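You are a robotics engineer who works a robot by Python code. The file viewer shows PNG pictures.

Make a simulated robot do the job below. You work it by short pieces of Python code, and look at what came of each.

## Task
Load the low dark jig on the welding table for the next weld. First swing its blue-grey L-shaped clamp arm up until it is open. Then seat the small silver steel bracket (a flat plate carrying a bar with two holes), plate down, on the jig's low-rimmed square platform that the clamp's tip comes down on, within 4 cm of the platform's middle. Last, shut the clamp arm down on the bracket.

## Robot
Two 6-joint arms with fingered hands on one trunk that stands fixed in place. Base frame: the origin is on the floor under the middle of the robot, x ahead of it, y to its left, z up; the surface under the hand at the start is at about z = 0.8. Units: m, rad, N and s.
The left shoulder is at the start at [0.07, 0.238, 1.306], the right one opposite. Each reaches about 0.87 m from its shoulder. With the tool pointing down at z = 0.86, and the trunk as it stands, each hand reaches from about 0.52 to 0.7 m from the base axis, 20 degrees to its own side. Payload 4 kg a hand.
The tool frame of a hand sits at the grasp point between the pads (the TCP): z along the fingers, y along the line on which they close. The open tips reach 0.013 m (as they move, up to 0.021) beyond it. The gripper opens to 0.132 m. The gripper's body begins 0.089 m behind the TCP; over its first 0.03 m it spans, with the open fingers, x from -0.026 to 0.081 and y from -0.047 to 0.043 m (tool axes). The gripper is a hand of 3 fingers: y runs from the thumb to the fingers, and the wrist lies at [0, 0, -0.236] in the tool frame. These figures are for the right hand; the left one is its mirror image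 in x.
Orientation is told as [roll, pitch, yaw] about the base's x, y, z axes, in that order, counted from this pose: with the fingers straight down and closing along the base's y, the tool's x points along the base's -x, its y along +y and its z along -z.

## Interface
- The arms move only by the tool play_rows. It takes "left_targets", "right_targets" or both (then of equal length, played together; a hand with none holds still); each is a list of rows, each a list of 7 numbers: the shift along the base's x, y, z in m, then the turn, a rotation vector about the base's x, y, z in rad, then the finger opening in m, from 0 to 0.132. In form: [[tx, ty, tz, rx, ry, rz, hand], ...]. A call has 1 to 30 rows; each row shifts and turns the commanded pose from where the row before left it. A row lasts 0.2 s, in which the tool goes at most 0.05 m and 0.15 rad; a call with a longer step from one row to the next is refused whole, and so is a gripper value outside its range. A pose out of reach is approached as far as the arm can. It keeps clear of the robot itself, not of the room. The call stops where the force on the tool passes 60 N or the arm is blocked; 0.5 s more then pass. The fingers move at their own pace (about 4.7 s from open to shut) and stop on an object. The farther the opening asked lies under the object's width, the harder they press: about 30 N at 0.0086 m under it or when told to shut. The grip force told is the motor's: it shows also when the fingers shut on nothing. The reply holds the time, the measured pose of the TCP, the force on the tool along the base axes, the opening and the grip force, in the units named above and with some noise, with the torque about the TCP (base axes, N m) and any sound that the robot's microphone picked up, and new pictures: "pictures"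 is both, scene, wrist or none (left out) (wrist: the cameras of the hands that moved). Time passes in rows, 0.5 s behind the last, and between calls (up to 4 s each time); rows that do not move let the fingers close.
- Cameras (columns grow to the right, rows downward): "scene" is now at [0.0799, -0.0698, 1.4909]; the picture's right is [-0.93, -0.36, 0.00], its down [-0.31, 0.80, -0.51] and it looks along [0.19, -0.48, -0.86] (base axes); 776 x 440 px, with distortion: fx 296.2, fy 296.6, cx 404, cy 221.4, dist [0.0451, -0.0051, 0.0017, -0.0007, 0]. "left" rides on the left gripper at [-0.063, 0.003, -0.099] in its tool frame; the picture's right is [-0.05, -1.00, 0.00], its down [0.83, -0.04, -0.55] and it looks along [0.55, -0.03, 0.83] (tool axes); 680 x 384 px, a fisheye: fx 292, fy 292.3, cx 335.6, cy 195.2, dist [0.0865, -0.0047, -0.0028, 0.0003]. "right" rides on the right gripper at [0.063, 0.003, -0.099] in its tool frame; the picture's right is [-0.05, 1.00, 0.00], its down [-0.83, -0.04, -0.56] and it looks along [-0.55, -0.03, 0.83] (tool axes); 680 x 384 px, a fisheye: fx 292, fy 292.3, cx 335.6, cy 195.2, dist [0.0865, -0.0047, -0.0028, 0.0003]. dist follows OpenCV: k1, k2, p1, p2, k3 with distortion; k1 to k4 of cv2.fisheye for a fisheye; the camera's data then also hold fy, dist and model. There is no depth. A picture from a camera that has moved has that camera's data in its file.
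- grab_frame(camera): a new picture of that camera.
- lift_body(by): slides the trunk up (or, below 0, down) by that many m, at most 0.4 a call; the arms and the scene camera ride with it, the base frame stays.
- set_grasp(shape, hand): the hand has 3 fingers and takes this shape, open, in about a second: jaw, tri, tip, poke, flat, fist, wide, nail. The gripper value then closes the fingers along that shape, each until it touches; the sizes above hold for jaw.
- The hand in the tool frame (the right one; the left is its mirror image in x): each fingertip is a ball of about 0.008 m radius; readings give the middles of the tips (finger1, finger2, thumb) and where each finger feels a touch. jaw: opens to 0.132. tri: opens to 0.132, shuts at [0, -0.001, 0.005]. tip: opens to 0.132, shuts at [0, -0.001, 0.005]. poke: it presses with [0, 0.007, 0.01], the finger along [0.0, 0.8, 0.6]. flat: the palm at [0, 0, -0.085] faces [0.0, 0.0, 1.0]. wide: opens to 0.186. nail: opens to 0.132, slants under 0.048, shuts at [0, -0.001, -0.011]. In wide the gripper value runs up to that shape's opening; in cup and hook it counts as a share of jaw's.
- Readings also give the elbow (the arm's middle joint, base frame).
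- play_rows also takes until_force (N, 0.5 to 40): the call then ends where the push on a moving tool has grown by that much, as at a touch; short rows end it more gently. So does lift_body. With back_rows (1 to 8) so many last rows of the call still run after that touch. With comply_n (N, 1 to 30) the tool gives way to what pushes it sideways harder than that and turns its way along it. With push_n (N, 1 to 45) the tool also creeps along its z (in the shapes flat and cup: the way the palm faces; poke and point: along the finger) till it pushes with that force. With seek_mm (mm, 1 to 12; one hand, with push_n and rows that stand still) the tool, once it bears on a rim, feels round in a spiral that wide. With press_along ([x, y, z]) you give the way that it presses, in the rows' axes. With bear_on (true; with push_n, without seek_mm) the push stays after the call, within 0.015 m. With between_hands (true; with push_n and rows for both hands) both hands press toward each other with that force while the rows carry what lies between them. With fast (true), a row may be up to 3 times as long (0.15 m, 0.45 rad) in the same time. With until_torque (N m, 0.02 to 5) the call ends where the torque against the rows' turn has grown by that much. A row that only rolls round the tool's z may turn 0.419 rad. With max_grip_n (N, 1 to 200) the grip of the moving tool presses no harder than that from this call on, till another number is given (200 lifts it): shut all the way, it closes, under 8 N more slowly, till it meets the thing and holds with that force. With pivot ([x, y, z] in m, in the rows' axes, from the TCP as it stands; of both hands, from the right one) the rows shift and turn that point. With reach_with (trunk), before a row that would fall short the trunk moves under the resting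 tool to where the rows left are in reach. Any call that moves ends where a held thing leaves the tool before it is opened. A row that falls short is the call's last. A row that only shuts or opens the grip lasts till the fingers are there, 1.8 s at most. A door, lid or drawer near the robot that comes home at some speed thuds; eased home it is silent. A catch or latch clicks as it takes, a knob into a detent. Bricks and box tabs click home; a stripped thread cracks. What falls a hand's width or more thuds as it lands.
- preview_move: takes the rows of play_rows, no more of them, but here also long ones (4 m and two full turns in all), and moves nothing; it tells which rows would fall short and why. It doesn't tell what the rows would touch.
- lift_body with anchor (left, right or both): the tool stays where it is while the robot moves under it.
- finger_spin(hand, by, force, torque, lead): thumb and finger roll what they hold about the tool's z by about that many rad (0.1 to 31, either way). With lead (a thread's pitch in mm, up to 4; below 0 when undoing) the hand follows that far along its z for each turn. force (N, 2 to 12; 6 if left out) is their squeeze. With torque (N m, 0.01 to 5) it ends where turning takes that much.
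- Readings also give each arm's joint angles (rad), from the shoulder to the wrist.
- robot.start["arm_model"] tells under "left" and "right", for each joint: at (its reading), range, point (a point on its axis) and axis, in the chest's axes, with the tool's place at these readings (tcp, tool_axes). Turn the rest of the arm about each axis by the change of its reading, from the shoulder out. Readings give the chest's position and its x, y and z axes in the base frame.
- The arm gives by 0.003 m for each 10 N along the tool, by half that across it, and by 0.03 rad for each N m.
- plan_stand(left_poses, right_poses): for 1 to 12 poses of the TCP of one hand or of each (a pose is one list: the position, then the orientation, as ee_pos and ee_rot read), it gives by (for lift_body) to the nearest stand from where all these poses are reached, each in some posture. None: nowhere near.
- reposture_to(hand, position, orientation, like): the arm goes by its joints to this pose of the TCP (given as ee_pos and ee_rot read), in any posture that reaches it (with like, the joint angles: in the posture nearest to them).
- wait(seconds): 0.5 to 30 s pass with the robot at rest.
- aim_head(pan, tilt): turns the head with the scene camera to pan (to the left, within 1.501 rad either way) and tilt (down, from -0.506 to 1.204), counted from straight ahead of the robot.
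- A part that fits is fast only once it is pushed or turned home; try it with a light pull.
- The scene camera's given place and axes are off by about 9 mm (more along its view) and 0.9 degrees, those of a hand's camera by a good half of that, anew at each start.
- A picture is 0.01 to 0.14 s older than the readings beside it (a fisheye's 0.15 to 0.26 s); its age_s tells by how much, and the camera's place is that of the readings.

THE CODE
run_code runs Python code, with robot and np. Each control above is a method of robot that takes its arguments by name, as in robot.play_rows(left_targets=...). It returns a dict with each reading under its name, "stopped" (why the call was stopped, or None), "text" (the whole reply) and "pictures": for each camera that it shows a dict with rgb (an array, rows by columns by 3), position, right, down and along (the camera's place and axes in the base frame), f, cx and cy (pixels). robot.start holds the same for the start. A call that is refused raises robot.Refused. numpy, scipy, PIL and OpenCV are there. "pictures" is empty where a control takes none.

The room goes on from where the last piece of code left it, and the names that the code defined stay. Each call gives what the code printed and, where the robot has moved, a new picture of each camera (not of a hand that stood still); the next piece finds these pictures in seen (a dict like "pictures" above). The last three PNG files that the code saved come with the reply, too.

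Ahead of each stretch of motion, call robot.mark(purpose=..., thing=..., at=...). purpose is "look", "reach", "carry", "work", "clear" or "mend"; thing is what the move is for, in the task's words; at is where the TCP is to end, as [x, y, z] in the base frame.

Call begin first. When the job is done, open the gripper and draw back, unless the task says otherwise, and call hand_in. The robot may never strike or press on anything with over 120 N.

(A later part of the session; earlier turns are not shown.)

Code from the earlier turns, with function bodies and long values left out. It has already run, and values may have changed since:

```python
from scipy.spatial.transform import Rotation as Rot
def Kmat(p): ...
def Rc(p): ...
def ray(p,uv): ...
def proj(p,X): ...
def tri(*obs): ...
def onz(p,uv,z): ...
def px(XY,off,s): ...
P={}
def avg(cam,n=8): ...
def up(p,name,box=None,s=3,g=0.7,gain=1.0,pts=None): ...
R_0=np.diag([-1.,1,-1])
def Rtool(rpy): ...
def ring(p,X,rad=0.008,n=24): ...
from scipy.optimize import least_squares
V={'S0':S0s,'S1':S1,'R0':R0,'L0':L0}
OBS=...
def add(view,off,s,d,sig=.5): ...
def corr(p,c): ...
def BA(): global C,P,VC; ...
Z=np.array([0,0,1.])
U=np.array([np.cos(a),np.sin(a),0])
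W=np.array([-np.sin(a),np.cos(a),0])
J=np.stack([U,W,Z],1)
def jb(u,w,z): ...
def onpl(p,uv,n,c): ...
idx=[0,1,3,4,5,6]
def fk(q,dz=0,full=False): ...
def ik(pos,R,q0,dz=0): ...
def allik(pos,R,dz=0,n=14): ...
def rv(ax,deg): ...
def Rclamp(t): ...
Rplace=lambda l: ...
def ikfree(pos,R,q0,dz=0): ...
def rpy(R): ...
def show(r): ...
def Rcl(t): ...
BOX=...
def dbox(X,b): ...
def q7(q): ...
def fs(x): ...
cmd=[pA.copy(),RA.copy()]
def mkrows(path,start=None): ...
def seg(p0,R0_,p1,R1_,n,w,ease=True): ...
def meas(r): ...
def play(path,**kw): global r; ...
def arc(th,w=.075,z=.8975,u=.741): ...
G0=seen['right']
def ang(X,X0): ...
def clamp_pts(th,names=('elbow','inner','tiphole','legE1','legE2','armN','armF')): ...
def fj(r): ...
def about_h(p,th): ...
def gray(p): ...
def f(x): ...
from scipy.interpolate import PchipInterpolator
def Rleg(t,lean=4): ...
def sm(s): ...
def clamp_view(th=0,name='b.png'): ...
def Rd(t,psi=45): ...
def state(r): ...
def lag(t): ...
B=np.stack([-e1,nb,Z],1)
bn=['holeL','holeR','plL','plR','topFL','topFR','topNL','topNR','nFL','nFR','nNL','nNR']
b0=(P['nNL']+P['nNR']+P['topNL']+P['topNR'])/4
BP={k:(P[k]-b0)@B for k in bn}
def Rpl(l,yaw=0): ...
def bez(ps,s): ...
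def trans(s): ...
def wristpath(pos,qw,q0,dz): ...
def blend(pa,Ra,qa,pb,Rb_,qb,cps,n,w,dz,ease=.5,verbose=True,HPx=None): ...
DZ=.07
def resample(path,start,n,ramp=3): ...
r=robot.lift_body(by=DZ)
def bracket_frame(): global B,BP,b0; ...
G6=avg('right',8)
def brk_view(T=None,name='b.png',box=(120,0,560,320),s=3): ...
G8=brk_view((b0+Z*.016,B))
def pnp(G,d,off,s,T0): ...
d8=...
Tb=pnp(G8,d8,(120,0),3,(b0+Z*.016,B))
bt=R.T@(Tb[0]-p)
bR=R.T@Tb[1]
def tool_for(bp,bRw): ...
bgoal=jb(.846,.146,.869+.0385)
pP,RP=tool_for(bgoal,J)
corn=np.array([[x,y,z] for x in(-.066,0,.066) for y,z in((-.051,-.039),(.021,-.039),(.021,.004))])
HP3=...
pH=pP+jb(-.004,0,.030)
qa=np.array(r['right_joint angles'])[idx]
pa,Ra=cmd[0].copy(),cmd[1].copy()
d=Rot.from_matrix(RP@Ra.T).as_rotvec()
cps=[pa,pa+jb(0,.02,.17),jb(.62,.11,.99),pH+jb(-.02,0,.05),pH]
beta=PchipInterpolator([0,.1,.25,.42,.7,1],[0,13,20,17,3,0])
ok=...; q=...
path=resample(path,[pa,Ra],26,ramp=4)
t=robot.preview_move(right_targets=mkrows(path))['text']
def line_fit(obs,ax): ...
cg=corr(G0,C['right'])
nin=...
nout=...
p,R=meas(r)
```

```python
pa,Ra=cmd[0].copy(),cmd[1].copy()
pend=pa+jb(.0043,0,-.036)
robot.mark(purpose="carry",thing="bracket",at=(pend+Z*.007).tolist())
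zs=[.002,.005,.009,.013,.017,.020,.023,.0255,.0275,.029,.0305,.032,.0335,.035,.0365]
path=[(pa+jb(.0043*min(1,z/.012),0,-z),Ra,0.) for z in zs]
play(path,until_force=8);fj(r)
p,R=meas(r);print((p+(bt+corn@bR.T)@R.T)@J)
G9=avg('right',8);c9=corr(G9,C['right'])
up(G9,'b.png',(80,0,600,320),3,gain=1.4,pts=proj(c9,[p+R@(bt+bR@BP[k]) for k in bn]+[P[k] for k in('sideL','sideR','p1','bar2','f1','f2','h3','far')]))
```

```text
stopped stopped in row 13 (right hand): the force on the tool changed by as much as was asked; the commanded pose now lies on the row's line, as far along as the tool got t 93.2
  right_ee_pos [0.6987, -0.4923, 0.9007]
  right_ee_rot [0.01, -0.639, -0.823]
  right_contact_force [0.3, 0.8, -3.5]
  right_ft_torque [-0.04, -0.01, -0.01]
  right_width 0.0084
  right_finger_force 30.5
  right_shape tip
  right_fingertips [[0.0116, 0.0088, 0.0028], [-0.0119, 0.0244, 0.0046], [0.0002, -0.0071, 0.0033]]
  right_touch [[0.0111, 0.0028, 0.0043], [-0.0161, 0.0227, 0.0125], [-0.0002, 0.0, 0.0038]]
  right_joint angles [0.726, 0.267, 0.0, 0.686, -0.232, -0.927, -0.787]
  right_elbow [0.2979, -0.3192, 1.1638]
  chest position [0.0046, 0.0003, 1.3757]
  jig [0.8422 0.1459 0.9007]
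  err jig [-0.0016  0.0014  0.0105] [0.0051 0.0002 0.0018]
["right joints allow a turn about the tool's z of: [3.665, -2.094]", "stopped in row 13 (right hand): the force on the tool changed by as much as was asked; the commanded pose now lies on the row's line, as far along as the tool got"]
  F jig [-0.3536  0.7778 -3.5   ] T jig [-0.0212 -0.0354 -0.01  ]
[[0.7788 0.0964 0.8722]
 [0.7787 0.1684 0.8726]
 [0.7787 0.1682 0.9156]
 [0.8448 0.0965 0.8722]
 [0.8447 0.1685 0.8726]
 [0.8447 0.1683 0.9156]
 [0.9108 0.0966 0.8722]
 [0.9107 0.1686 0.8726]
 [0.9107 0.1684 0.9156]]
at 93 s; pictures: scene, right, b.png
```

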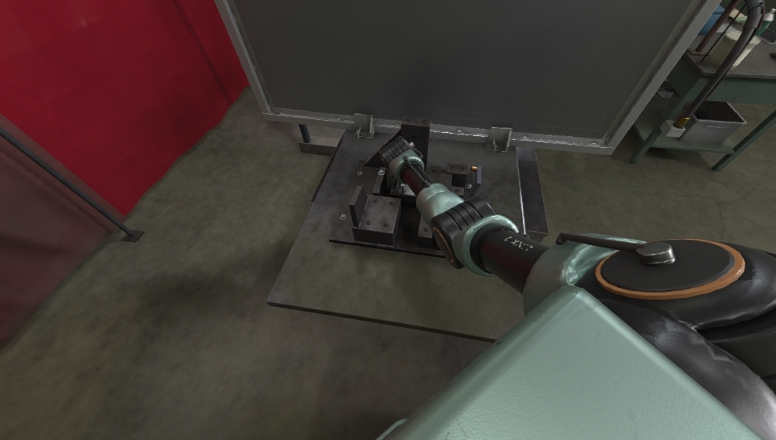

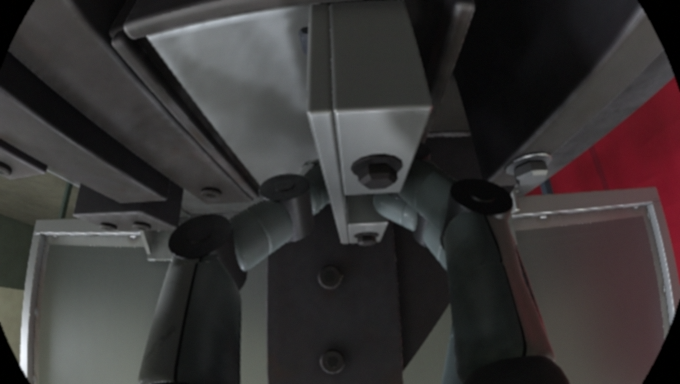

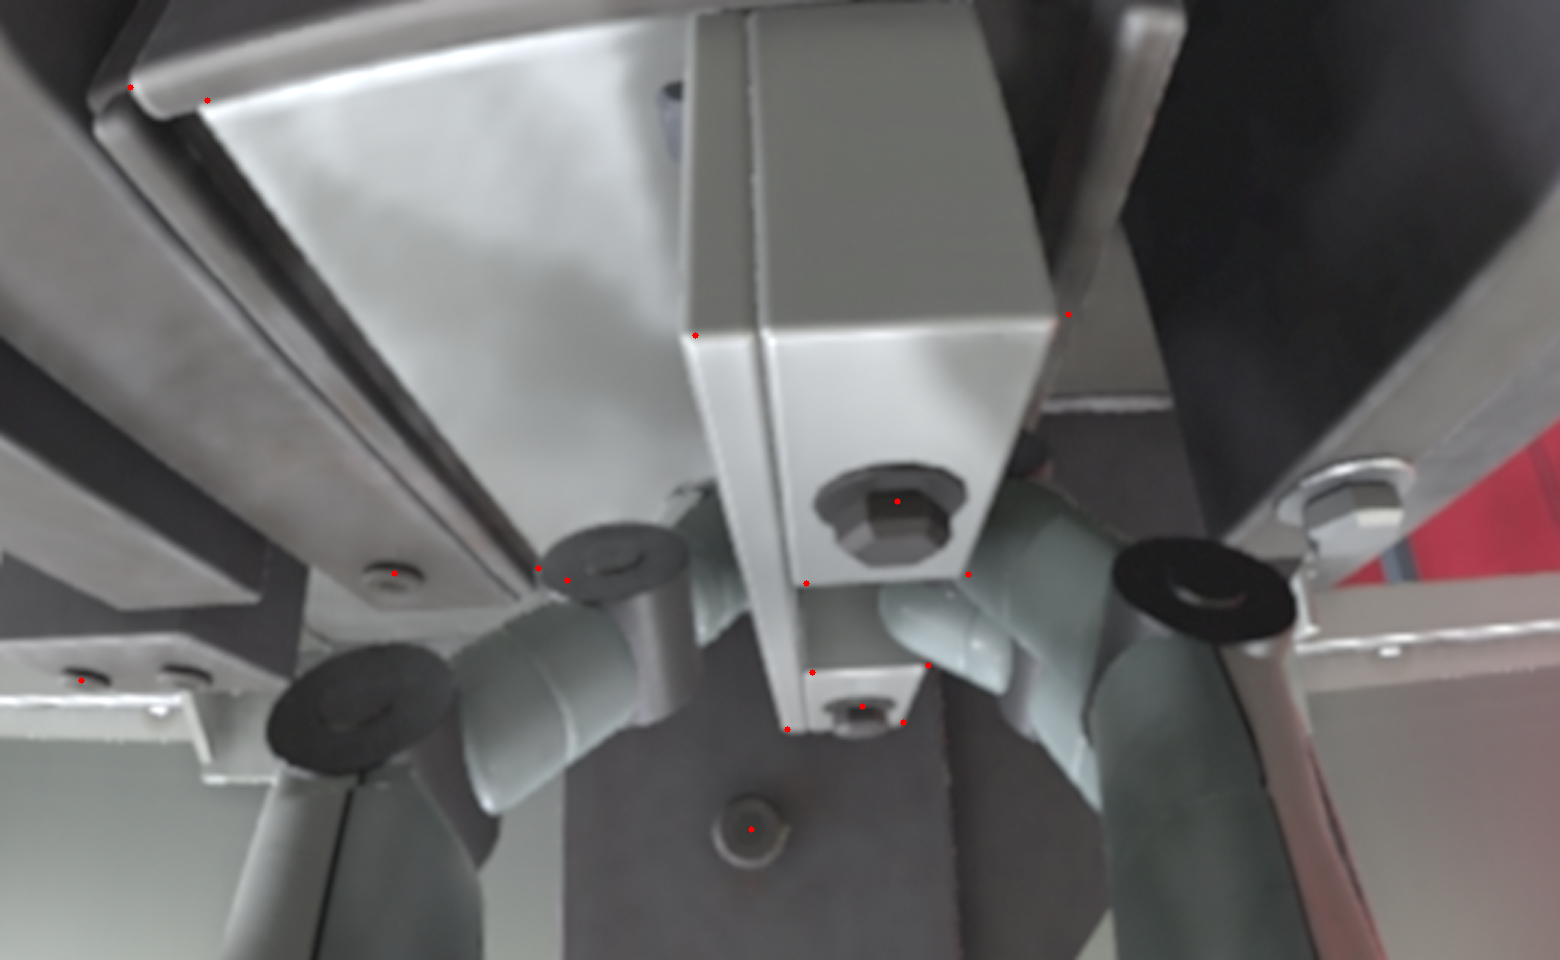

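```python
pa,Ra=cmd[0].copy(),cmd[1].copy()
Tplaced=(pa+Ra@bt,Ra@bR)
pdn=pa-Z*.002
play([(pdn,Ra,0.),(pdn,Ra,0.)]);fj(r)
pup=pa+jb(-.045,-.002,.058)
robot.mark(purpose="clear",thing="bracket",at=pup.tolist())
Rup=rv(W,14)@Ra
path=[(pdn,Ra,.050),(pdn,Ra,.050)]
d=Rot.from_matrix(Rup@Ra.T).as_rotvec()
for i in range(1,10):
    s=sm(i/9);path.append((bez([pdn,pdn+jb(-.008,0,.035),pup],s),Rot.from_rotvec(d*s).as_matrix()@Ra,.050))
play(path);fj(r)
G10=avg('right',8);c9=corr(G10,C['right'])
up(G10,'b.png',(80,0,600,320),3,gain=1.4,pts=proj(c9,[Tplaced[0]+Tplaced[1]@BP[k] for k in bn]+[P[k] for k in('sideL','sideR','rimF_R','rimF_L','p1','bar2','f1','f2','h3','far')]))
```

```text
stopped None t 93.8
  right_ee_pos [0.6987, -0.4922, 0.9006]
  right_ee_rot [0.011, -0.641, -0.825]
  right_contact_force [0.7, -0.7, -0.8]
  right_ft_torque [-0.01, -0.02, -0.01]
  right_width 0.0083
  right_finger_force 29.7
  right_shape tip
  right_fingertips [[0.0116, 0.0088, 0.0028], [-0.0119, 0.0244, 0.0046], [0.0002, -0.0071, 0.0033]]
  right_touch [[0.0107, 0.0035, 0.0048], [-0.0161, 0.0231, 0.0133], [0.0003, -0.0032, 0.0039]]
  right_joint angles [0.726, 0.265, 0.0, 0.684, -0.236, -0.923, -0.784]
  right_elbow [0.2979, -0.3192, 1.1638]
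  chest position [0.0044, 0.0005, 1.3758]
  jig [0.8421 0.146  0.9006]
  err jig [-0.0001  0.0001  0.0019] [ 0.0007 -0.002  -0.0014]
["right joints allow a turn about the tool's z of: [3.665, -2.094]"]
  F jig [ 0.9899 -0.     -0.8   ] T jig [ 0.0071 -0.0212 -0.01  ]
stopped None t 98.7
  right_ee_pos [0.6668, -0.4638, 0.9587]
  right_ee_rot [0.002, -0.394, -0.817]
  right_contact_force [0.2, -0.4, 0.2]
  right_ft_torque [0.02, 0.02, -0.01]
  right_width 0.0498
  right_finger_force 0.1
  right_shape tip
  right_fingertips [[0.0122, 0.0339, 0.0046], [-0.012, 0.0327, 0.0051], [0.001, -0.0337, 0.0038]]
  right_joint angles [0.703, 0.314, 0.0, 0.988, 0.005, -1.393, -0.922]
  right_elbow [0.2899, -0.3344, 1.1616]
  chest position [0.0042, 0.0002, 1.375]
  jig [0.7995 0.1435 0.9587]
  err jig [ 0.0023 -0.0004  0.    ] [0.0017 0.0007 0.0018]
["right joints allow a turn about the tool's z of: [3.84, -2.094]"]
  F jig [ 0.4243 -0.1414  0.2   ] T jig [ 0.      0.0283 -0.01  ]
at 99 s; pictures: scene, right, b.png
```

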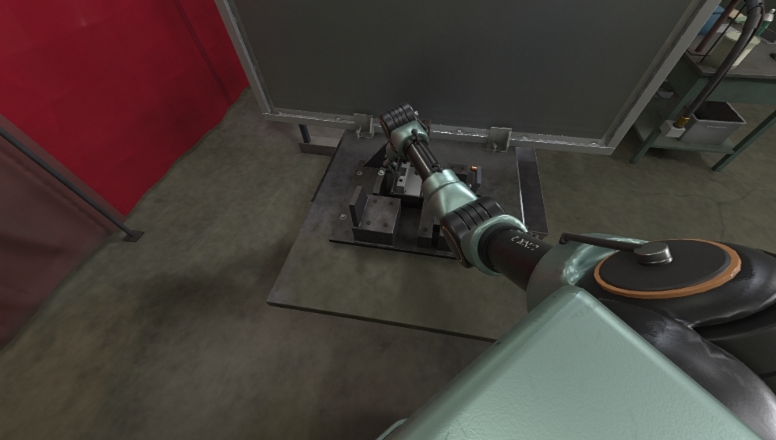

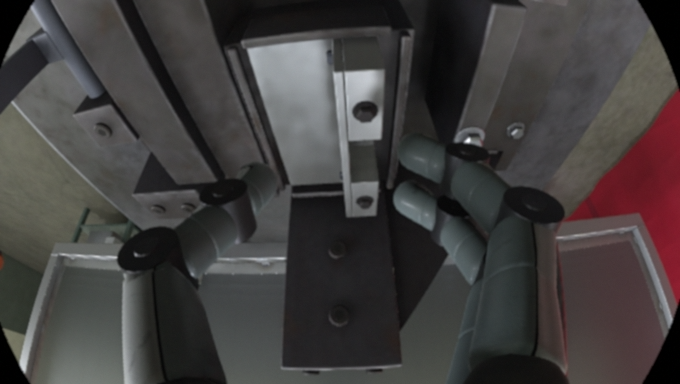

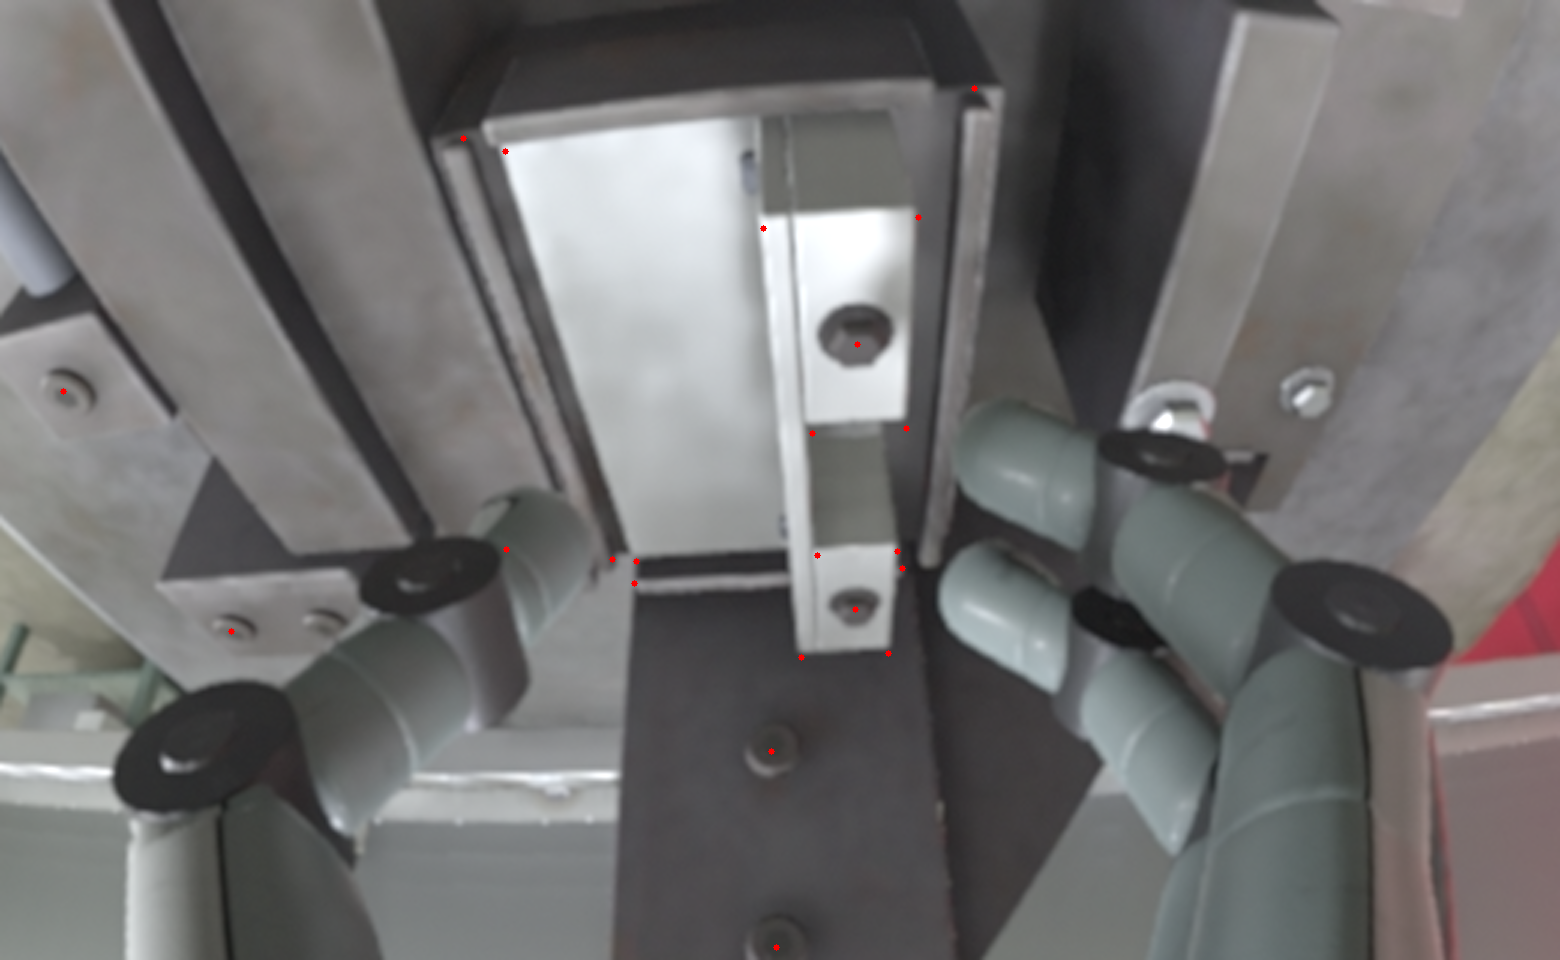

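```python
Tb=pnp(G10,dict(topNL=(761,215),topFL=(916,207),nNL=(808,424),nFL=(905,419),nNR=(816,546),nFR=(896,544),topNR=(798,653),topFR=(889,648),plR=(631,556)),(80,0),3,Tplaced)
print((Tb[0]+corn@Tb[1].T)@J)
cF=jb(.747,.109,.9065)
def push(th,lg=None):
    if lg is None: lg=np.interp(th,[12,106],[0,40])
    R=rv(U,th-lg)@rv(Z,-53)@R_0;return about_h(cF,th)-R@np.array([0,.008,.005]),R
pS,RS=push(106)
q=[-.1,1.1,1,2.3,-1.1,-1.7]
for th in(106,90,70,50,30,10,0):
    q,e=ikfree(*push(th),q,DZ);print(th,np.round(q,2),round(e,4))
HP4=np.array([[x,y,z] for x in(-.024,.024) for y,z in((.02,.013),(-.02,.013),(.052,-.04),(-.052,-.04),(.047,-.1),(-.047,-.1))]+[[.085,y,z] for y in(-.02,.02) for z in(-.085,-.125)])
pa,Ra=cmd[0].copy(),cmd[1].copy()
path=blend(pa,Ra,np.array(r['right_joint angles'])[idx],pS,RS,[-.1,1.1,1,2.3,-1.1,-1.7],[jb(.75,.10,1.05),jb(.745,-.05,1.085),pS+jb(0,-.03,.05)],30,0.,DZ,ease=0,HPx=HP4)
path=resample(path,[pa,Ra],20,ramp=3)
print(robot.preview_move(right_targets=mkrows(path))['text'])
```

```text
rms 0.4448451782064231 [-0.0016  0.0011 -0.0004 -0.0019  0.0032 -0.0015]
[[0.7768 0.096  0.872 ]
 [0.7768 0.168  0.8722]
 [0.7768 0.1679 0.9152]
 [0.8428 0.096  0.872 ]
 [0.8428 0.168  0.8721]
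 [0.8428 0.1679 0.9151]
 [0.9088 0.096  0.8719]
 [0.9088 0.168  0.872 ]
 [0.9088 0.1679 0.915 ]]
106 [ 0.35  0.95  0.39  2.09 -1.56 -1.84] 0.0
90 [ 0.08  1.05  0.88  2.14 -1.28 -1.55] 0.0
70 [ 0.12  1.04  1.12  1.81 -1.21 -1.23] 0.0
50 [ 0.3   0.89  1.18  1.36 -1.35 -0.99] 0.0
30 [ 0.48  0.69  1.13  0.94 -1.5  -0.91] 0.0
10 [ 0.64  0.5   0.94  0.55 -1.56 -0.93] 0.0
0 [ 0.78  0.39  0.72  0.27 -1.54 -0.93] 0.0
3 [0.7807 0.1207 0.9917] [ 0.47  0.44  1.38  0.21 -1.4  -1.01] 0.0 [0.077, 0.061, 0.167, 0.114] 0.06 0.014
6 [0.7684 0.089  1.0174] [ 0.35  0.6   1.56  0.42 -1.42 -1.1 ] 0.0 [0.048, 0.087, 0.193, 0.125] 0.053 0.014
9 [0.7597 0.0525 1.0355] [ 0.28  0.77  1.63  0.63 -1.44 -1.2 ] 0.0 [0.043, 0.106, 0.212, 0.139] 0.049 0.014
12 [0.7536 0.0148 1.0459] [ 0.23  0.93  1.63  0.84 -1.45 -1.29] 0.0 [0.013, 0.118, 0.224, 0.159] 0.043 0.013
15 [ 0.7498 -0.0211  1.0489] [ 0.21  1.05  1.56  1.04 -1.47 -1.38] 0.0 [0.016, 0.122, 0.228, 0.182] 0.044 0.012
18 [ 0.7475 -0.0525  1.045 ] [ 0.2   1.11  1.41  1.25 -1.49 -1.47] 0.0 [0.014, 0.118, 0.224, 0.2] 0.06 0.01
21 [ 0.7464 -0.0771  1.0352] [ 0.22  1.13  1.2   1.46 -1.5  -1.57] 0.0 [0.011, 0.109, 0.213, 0.214] 0.081 0.008
24 [ 0.7459 -0.0929  1.0205] [ 0.25  1.11  0.95  1.67 -1.52 -1.66] 0.0 [0.01, 0.094, 0.197, 0.224] 0.099 0.007
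27 [ 0.7459 -0.0984  1.0025] [ 0.29  1.04  0.67  1.88 -1.54 -1.75] 0.0 [0.003, 0.074, 0.178, 0.227] 0.11 0.006
30 [ 0.7459 -0.0925  0.9827] [ 0.35  0.95  0.39  2.09 -1.56 -1.84] 0.0 [0.004, 0.051, 0.149, 0.224] 0.113 0.007
every row is in reach
right fingertips at the last pose, as now bent (base frame): [[0.471, -0.575, 1.011], [0.487, -0.593, 1.008], [0.452, -0.598, 0.949]]
at 99 s; pictures: scene
```

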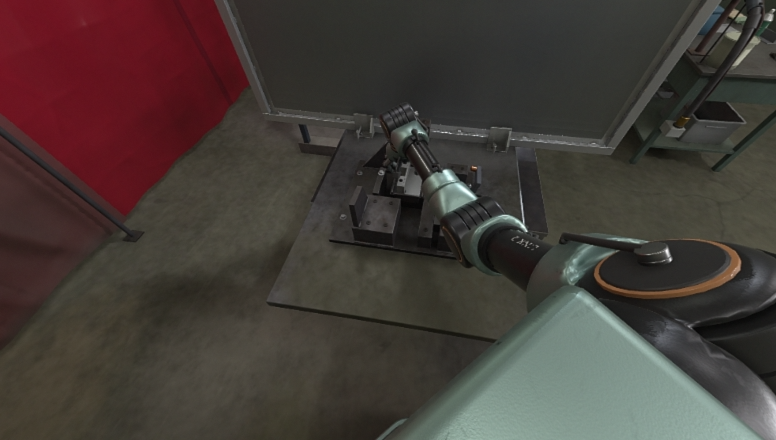

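```python
path=blend(pa,Ra,np.array(r['right_joint angles'])[idx],pS,RS,[-.1,1.1,1,2.3,-1.1,-1.7],[jb(.75,.10,1.06),jb(.745,-.05,1.105),pS+jb(0,-.04,.05)],30,0.,DZ,ease=0,HPx=HP4,verbose=False)
path=resample(path,[pa,Ra],21,ramp=3)
t=robot.preview_move(right_targets=mkrows(path))['text'];print(t);assert t.startswith('every row')
robot.mark(purpose="reach",thing="clamp arm",at=pS.tolist())
play(path);fj(r)
assert r['stopped'] is None and np.linalg.norm(meas(r)[0]-pS)<.006 and np.linalg.norm(r['right_contact_force'])<4
robot.mark(purpose="work",thing="clamp arm",at=push(0)[0].tolist())
path=[(*push(t),0.) for t in [104,101.5,99,96]+list(np.arange(92,51,-4.))]
play(path);fj(r);G4=clamp_view(52)
```

```text
every row is in reach
right fingertips at the last pose, as now bent (base frame): [[0.471, -0.575, 1.011], [0.486, -0.593, 1.008], [0.452, -0.597, 0.95]]
stopped None t 103.2
  right_ee_pos [0.462, -0.5935, 0.9805]
  right_ee_rot [1.143, 0.131, -0.841]
  right_contact_force [-0.1, 0.2, 0.1]
  right_ft_torque [0.04, 0.0, 0.01]
  right_width 0.0
  right_finger_force 3.1
  right_shape tip
  right_fingertips [[0.0125, 0.004, 0.0052], [-0.0118, 0.0034, 0.0046], [0.0004, -0.0042, 0.0027]]
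  right_joint angles [0.325, 0.958, 0.0, 0.421, 2.108, -1.546, -1.829]
  right_elbow [0.1583, -0.4983, 1.2124]
  chest position [0.0027, -0.0009, 1.3752]
  jig [ 0.7464 -0.093   0.9805]
  err jig [ 0.0005 -0.0005 -0.0022] [-0.005   0.0038  0.0022]
["right joints allow a turn about the tool's z of: [4.887, -1.047]"]
  F jig [-0.2121  0.0707  0.1   ] T jig [0.0283 0.0283 0.01  ]
stopped None t 106.6
  right_ee_pos [0.5446, -0.5112, 0.9946]
  right_ee_rot [0.6, 0.08, -0.898]
  right_contact_force [-1.7, -1.2, 0.8]
  right_ft_torque [0.0, -0.02, 0.0]
  right_width 0.0
  right_finger_force 3.0
  right_shape tip
  right_fingertips [[0.0117, 0.0015, 0.0031], [-0.0113, 0.0027, 0.004], [0.0002, -0.0067, 0.002]]
  right_joint angles [0.281, 0.916, 0.0, 1.194, 1.412, -1.339, -0.998]
  right_elbow [0.1547, -0.491, 1.1975]
  chest position [0.0032, -0.0006, 1.3751]
  jig [0.7466 0.0236 0.9946]
  err jig [ 0.0007 -0.0016  0.0005] [-0.0058  0.0008  0.0025]
["right joints allow a turn about the tool's z of: [4.014, -1.92]"]
  F jig [-0.3536 -2.0506  0.8   ] T jig [ 0.0141 -0.0141  0.    ]
at 107 s; pictures: scene, right, b.png
```

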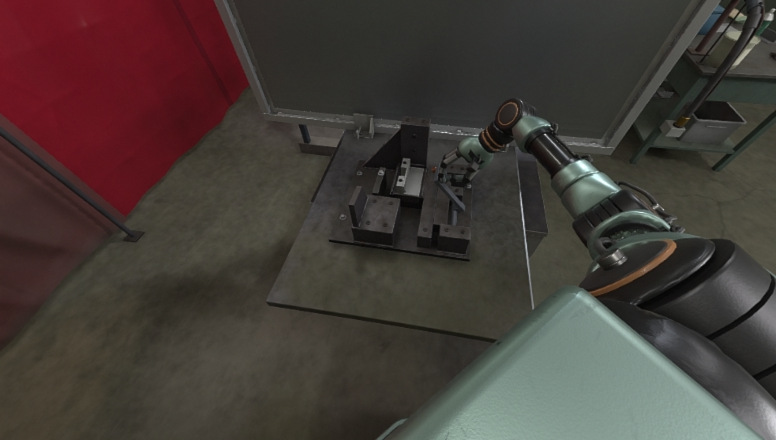

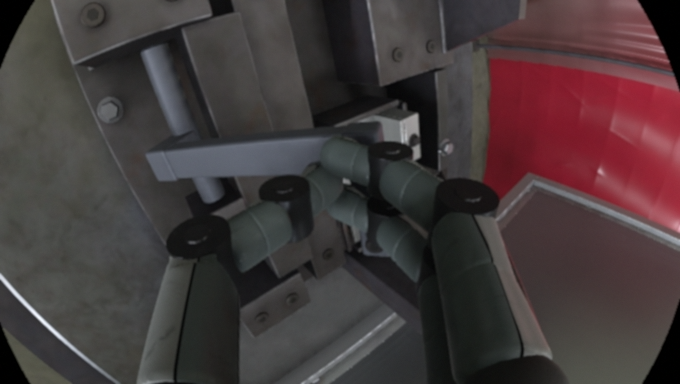

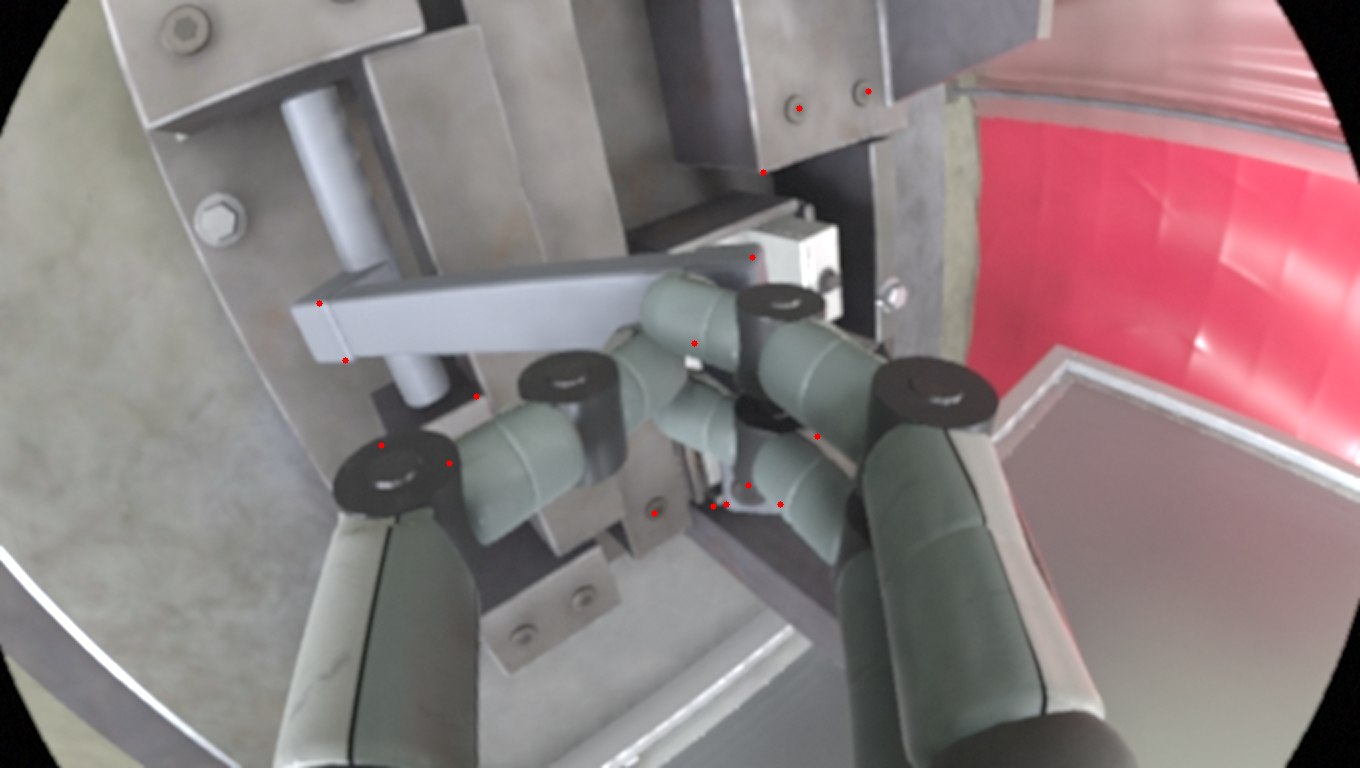

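```python
def push(th,lg=None):
    if lg is None: lg=np.interp(th,[12,106],[0,40])
    R=rv(U,max(th,0)-lg)@rv(Z,-53)@R_0;return about_h(cF,th)-R@np.array([0,np.interp(th,[28,52],[.001,.008]),.005]),R
path=[(*push(t),0.) for t in np.arange(48,19,-4.)]
play(path);fj(r)
path=[(*push(t),0.) for t in np.arange(18,-5.1,-1.5)]
play(path,until_force=15);fj(r);G11=clamp_view(0)
```

```text
stopped None t 108.7
  right_ee_pos [0.5914, -0.4666, 0.9508]
  right_ee_rot [0.288, 0.047, -0.919]
  right_contact_force [0.0, -0.4, 0.1]
  right_ft_torque [-0.04, -0.02, 0.0]
  right_width 0.0
  right_finger_force 3.1
  right_shape tip
  right_fingertips [[0.0122, 0.0034, 0.0053], [-0.0126, 0.0021, 0.0055], [-0.0002, -0.0052, 0.0035]]
  right_joint angles [0.583, 0.581, 0.0, 1.035, 0.738, -1.55, -0.918]
  right_elbow [0.2435, -0.4107, 1.1696]
  chest position [0.0034, -0.0009, 1.3749]
  jig [0.7481 0.0882 0.9508]
  err jig [ 0.0013  0.0004 -0.0019] [0.002  0.007  0.0002]
["right joints allow a turn about the tool's z of: [3.84, -2.094]", 'heard: click']
  F jig [ 0.2828 -0.2828  0.1   ] T jig [-0.0141 -0.0424  0.    ]
stopped stopped in row 15 (right hand): the force on the tool changed by as much as was asked; the commanded pose now lies on the row's line, as far along as the tool got t 112.2
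  right_ee_pos [0.6073, -0.4538, 0.9154]
  right_ee_rot [-0.004, 0.002, -0.924]
  right_contact_force [-0.5, -0.4, 0.4]
  right_ft_torque [-0.02, -0.01, 0.02]
  right_width 0.0
  right_finger_force 29.7
  right_shape tip
  right_fingertips [[0.012, -0.0018, 0.0016], [-0.0118, -0.0004, 0.0021], [-0.0003, 0.0013, 0.0014]]
  right_joint angles [0.798, 0.382, 0.0, 0.717, 0.264, -1.553, -0.93]
  right_elbow [0.301, -0.3585, 1.1888]
  chest position [0.0042, -0.0, 1.3753]
  jig [0.7503 0.1085 0.9154]
  err jig [ 0.0035 -0.0016  0.014 ] [-0.0037  0.0025  0.001 ]
["right joints allow a turn about the tool's z of: [3.84, -1.92]", "stopped in row 15 (right hand): the force on the tool changed by as much as was asked; the commanded pose now lies on the row's line, as far along as the tool got"]
  F jig [-0.0707 -0.6364  0.4   ] T jig [-0.0071 -0.0212  0.02  ]
at 112 s; pictures: scene, right, b.png
```

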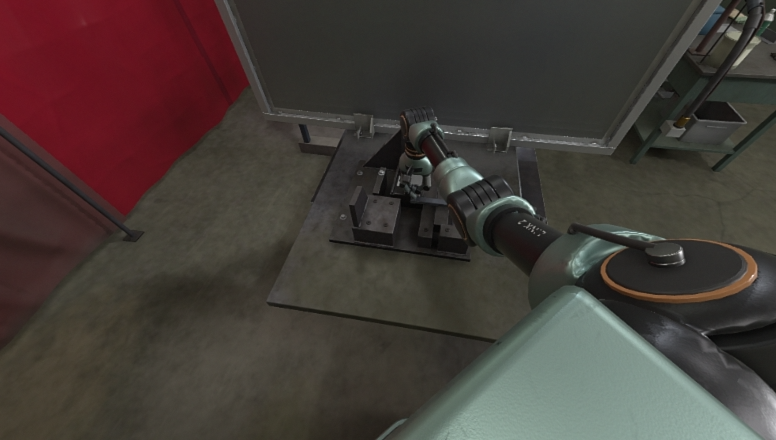

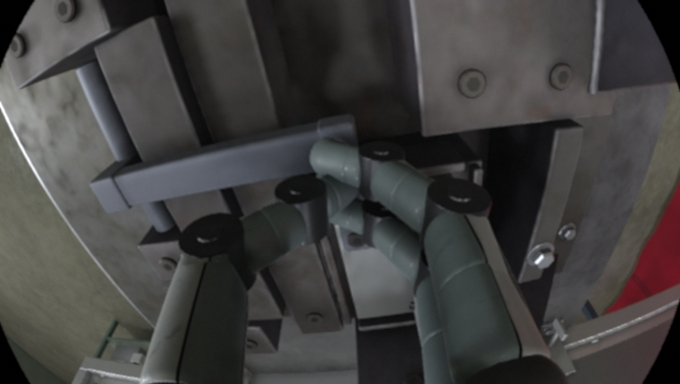

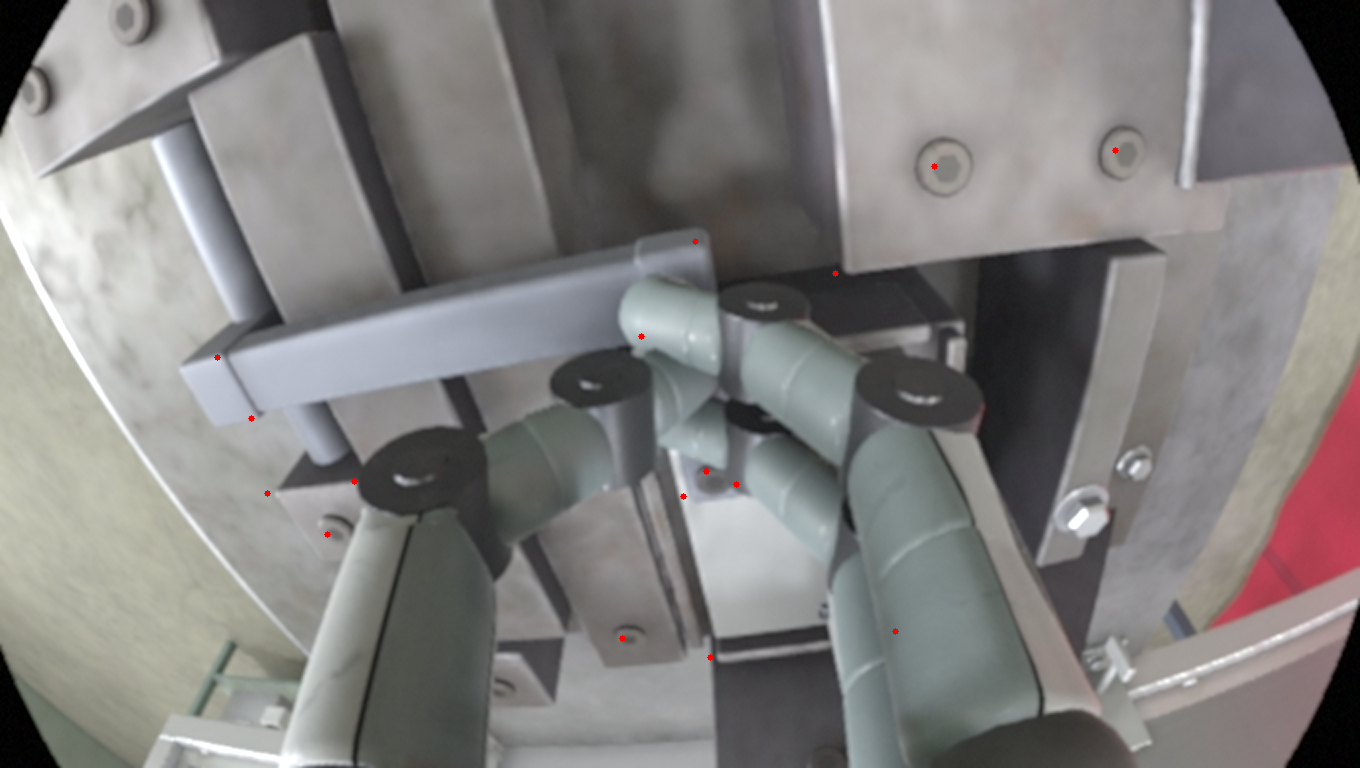

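```python
pa,Ra=cmd[0].copy(),cmd[1].copy()
pE=jb(.66,.0,1.07);RE=rv(U,18)@rv(W,-10)@Ra
robot.mark(purpose="clear",thing="clamp arm",at=pE.tolist())
p1_=jb(.742,.103,.950)
path=seg(pa,Ra,p1_,Ra,9,.06);path=[(p,R,0. if i<2 else w) for i,(p,R,w) in enumerate(path)]
play(path);fj(r)
G12=avg('right',8);c9=corr(G12,C['right'])
up(G12,'b.png',(100,20,560,340),3,gain=1.4,pts=proj(c9,[Tb[0]+Tb[1]@BP[k] for k in bn]+list(clamp_pts(0))+[P[k] for k in('sideL','rimF_R','bb1','bb4','bbc2','bar2','h3','sbL','sbR','f2')]))
```

```text
stopped None t 114.4
  right_ee_pos [0.5938, -0.4509, 0.951]
  right_ee_rot [-0.002, 0.003, -0.926]
  right_contact_force [-0.7, 0.5, -0.6]
  right_ft_torque [-0.03, -0.02, -0.02]
  right_width 0.0595
  right_finger_force 0.1
  right_shape tip
  right_fingertips [[0.013, 0.0381, 0.0048], [-0.0128, 0.0379, 0.0049], [-0.0001, -0.0387, 0.0039]]
  right_joint angles [0.728, 0.414, 0.0, 0.935, 0.307, -1.702, -0.887]
  right_elbow [0.2904, -0.3666, 1.1792]
  chest position [0.0022, -0.0013, 1.3752]
  jig [0.7387 0.101  0.951 ]
  err jig [-0.0033 -0.002   0.001 ] [ 0.0021  0.0007 -0.002 ]
["right joints allow a turn about the tool's z of: [3.84, -2.094]"]
  F jig [-0.8485 -0.1414 -0.6   ] T jig [-0.0071 -0.0354 -0.02  ]
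at 114 s; pictures: scene, right, b.png
```

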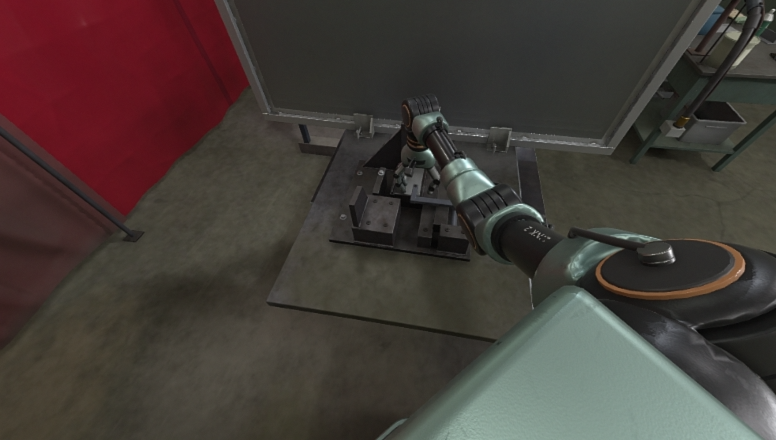

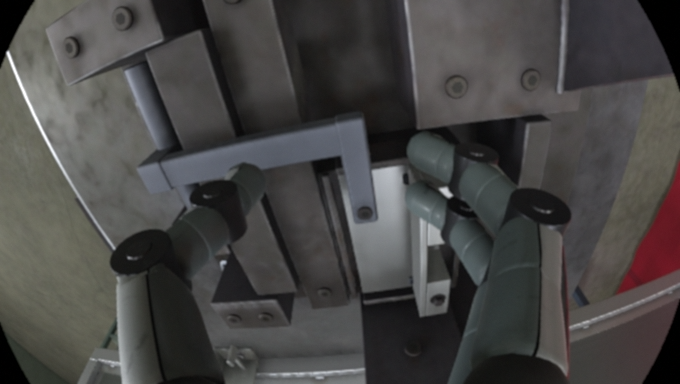

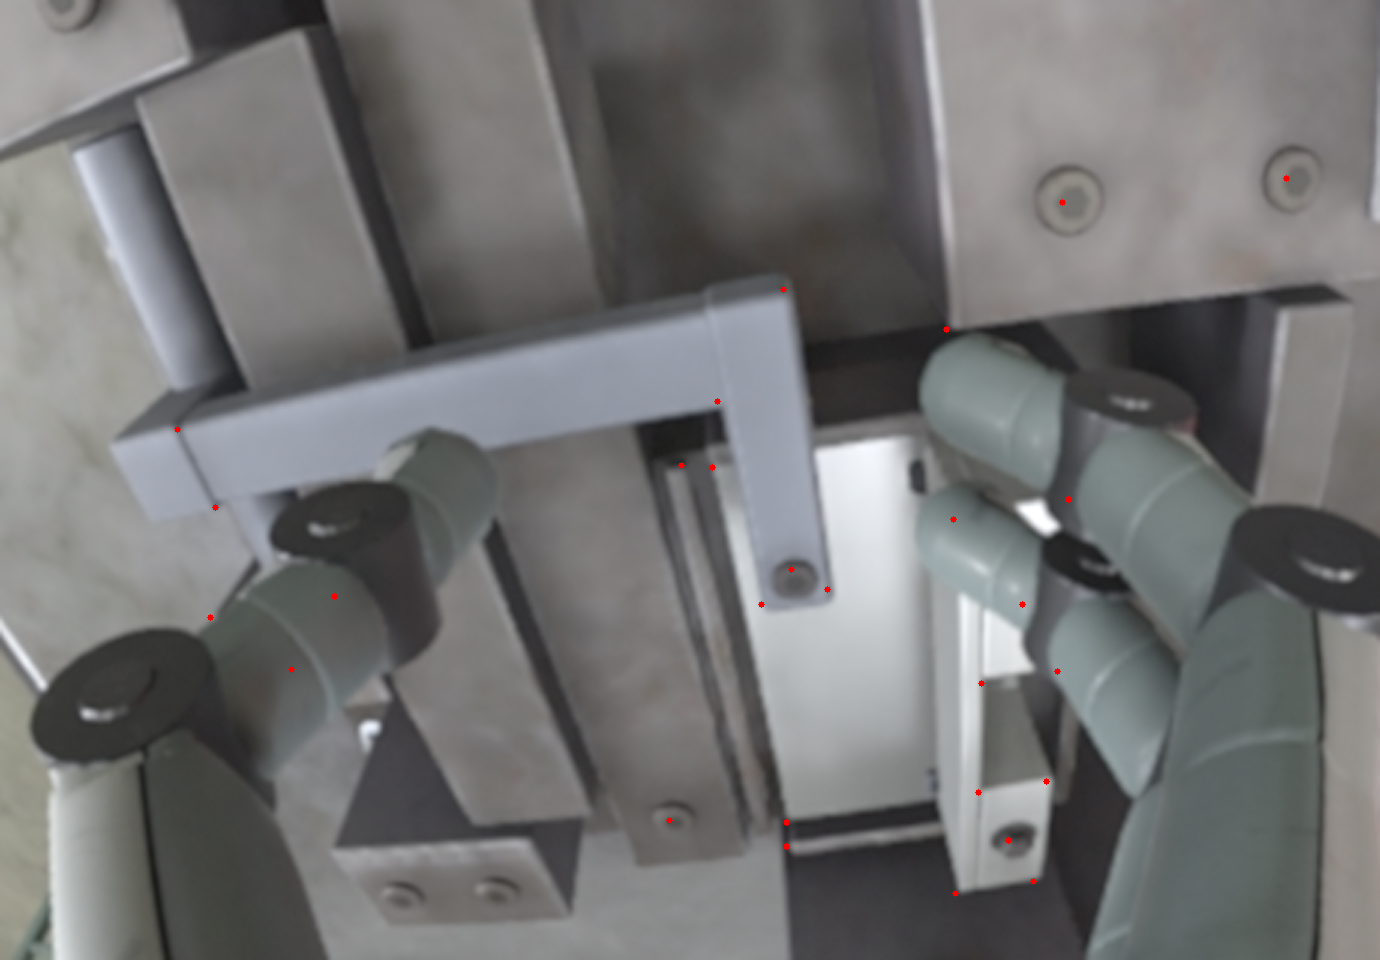

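```python
fx=dict(bb1=(1072,202),bb4=(1297,179),bbc2=(955,328),bar2=(672,821),rimF_R=(790,848),midL=(305,28))
cl=dict(tiphole=(796,580),legE1=(833,600),legE2=(765,612),inner=(724,402),elbow=(792,288),armN=(181,428),armF=(217,503))
uv=np.array([px(v,(100,20),3) for v in list(fx.values())+list(cl.values())])
o=least_squares(lambda x:np.r_[(proj(corr(c9,x[:6]),np.vstack([[P[k] for k in fx],clamp_pts(x[6],list(cl))]))-uv).ravel(),x[:3]/.002,x[3:6]/.01],np.zeros(7),x_scale=[.001]*6+[.1]);print('clamp angle',o.x[6])
cen=(Tb[0]+Tb[1]@np.array([0,-.015,0]))@J;print('bracket off middle',np.hypot(cen[0]-.8455,cen[1]-.135))
assert abs(o.x[6])<3
path=seg(*cmd,pE,RE,14,.132)
t=robot.preview_move(right_targets=mkrows(path))['text'];print(t);assert t.startswith('every row')
play(path)
SF=avg('scene',6);up(SF,'a.png',(320,105,500,260),7,gain=1.5)
```

```text
clamp angle 1.2202745400535535
bracket off middle 0.004081585984832739
right hand would fall short: row 13 (row 13: the arm can't take that pose from this posture; short by 0.009 m and 0.017 rad; the last pose is in reach with the trunk moved by 0.05 m; with reach_with the robot looks for a place from which the rows are in reach)
right fingertips at the last pose, as now bent (base frame): [[0.488, -0.434, 1.077], [0.501, -0.454, 1.08], [0.436, -0.488, 1.054]]
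Traceback (most recent call last):
  File "code55", line 9, in <module>
    t=robot.preview_move(right_targets=mkrows(path))['text'];print(t);assert t.startswith('every row')
                                                                             ~~~~~~~~~~~~^^^^^^^^^^^^^
AssertionError
at 114 s; pictures: scene
```

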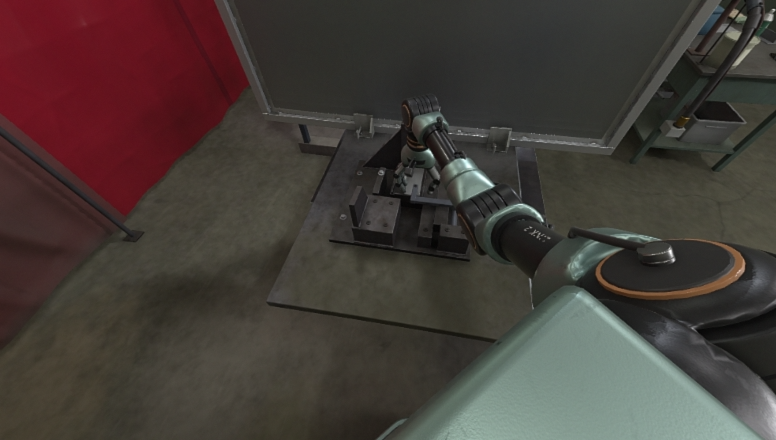

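```python
pE=jb(.68,.02,1.055);RE=rv(U,16)@rv(W,-16)@Ra
path=seg(*cmd,pE,RE,14,.132)
t=robot.preview_move(right_targets=mkrows(path))['text'];print(t);assert t.startswith('every row')
robot.mark(purpose="clear",thing="clamp arm",at=pE.tolist())
play(path)
SF=avg('scene',6);up(SF,'a.png',(320,105,500,260),7,gain=1.5)
```

```text
every row is in reach
right fingertips at the last pose, as now bent (base frame): [[0.517, -0.435, 1.06], [0.529, -0.454, 1.066], [0.464, -0.488, 1.04]]
stopped None t 117.8
  right_ee_pos [0.4912, -0.4663, 1.0556]
  right_ee_rot [0.316, -0.219, -1.001]
  right_contact_force [0.4, 0.1, 0.7]
  right_ft_torque [-0.03, 0.01, 0.01]
  right_width 0.1318
  right_finger_force 0.0
  right_shape tip
  right_fingertips [[0.0118, 0.074, 0.0051], [-0.0124, 0.074, 0.0048], [-0.0011, -0.0746, 0.0036]]
  right_joint angles [-0.059, 1.229, 0.0, 1.922, 1.096, -1.269, -0.26]
  right_elbow [0.09, -0.5419, 1.2675]
  chest position [0.0029, -0.0004, 1.3766]
  jig [0.6771 0.0176 1.0556]
  err jig [-0.0029 -0.0024  0.0006] [-0.0019  0.0059 -0.0018]
["right joints allow a turn about the tool's z of: [3.142, -2.618]"]
at 118 s; pictures: scene, right, a.png
```

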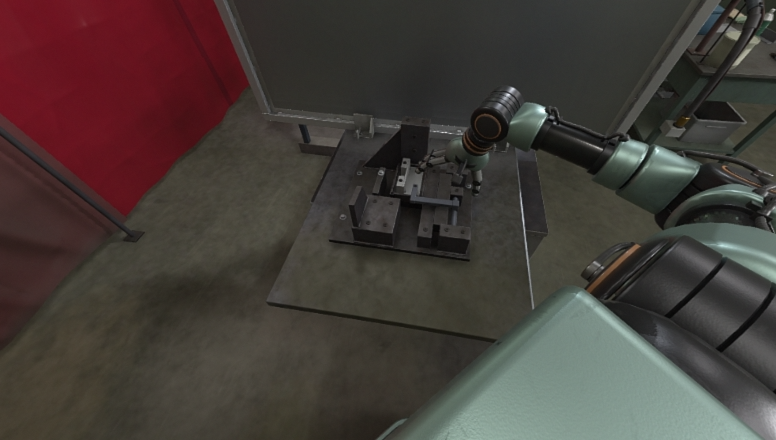

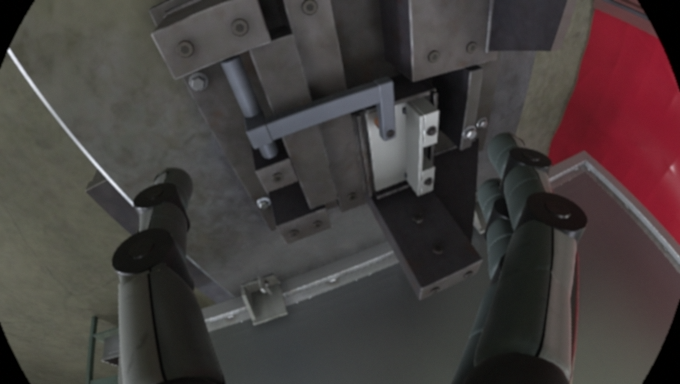

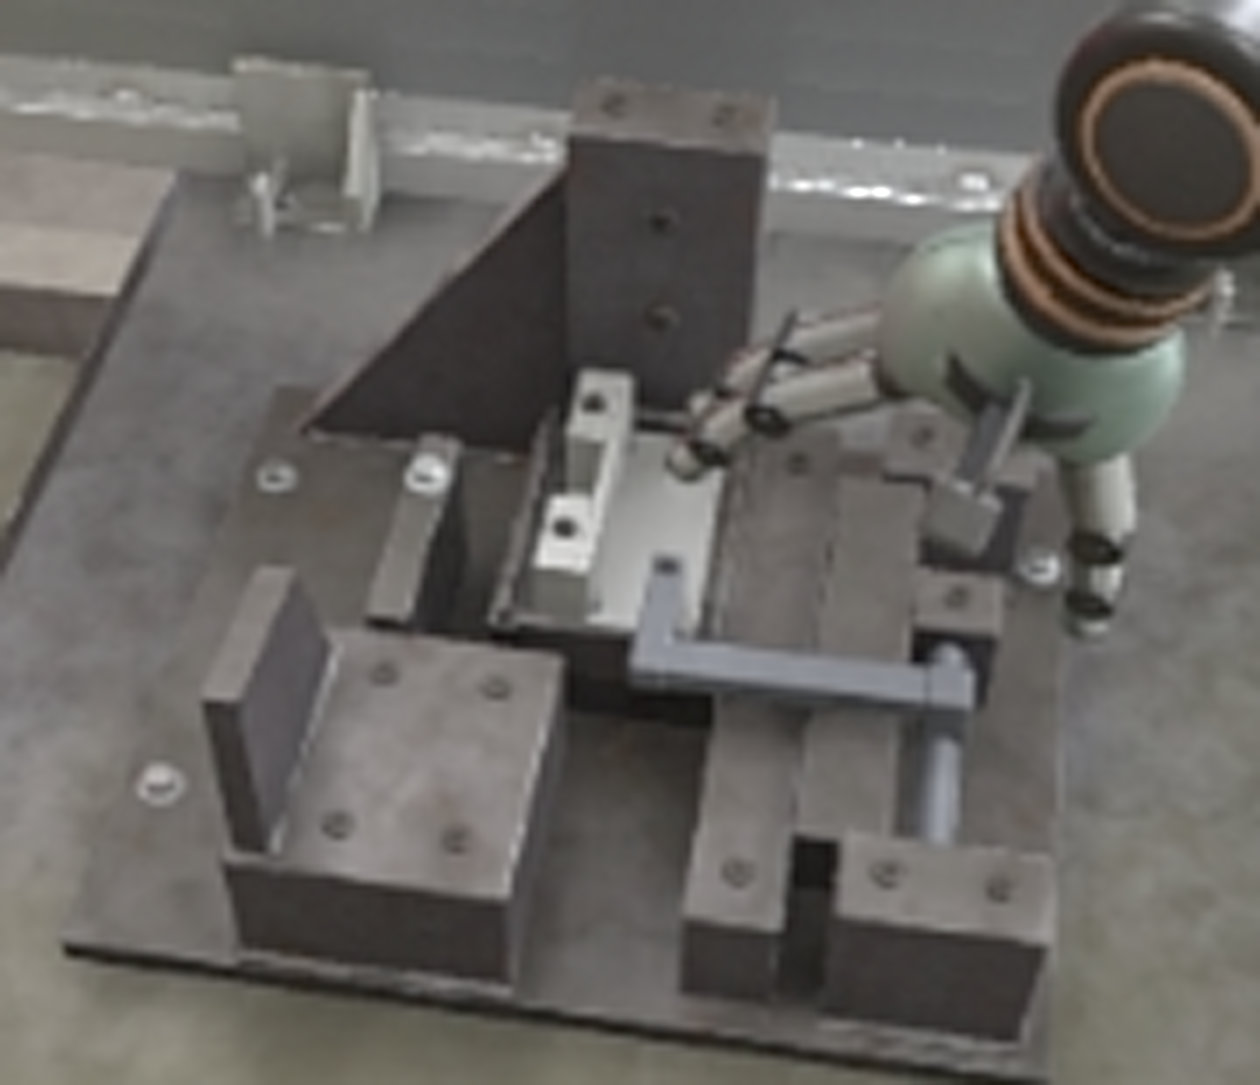

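Request:
hand_in()

```text
Handed in.
```

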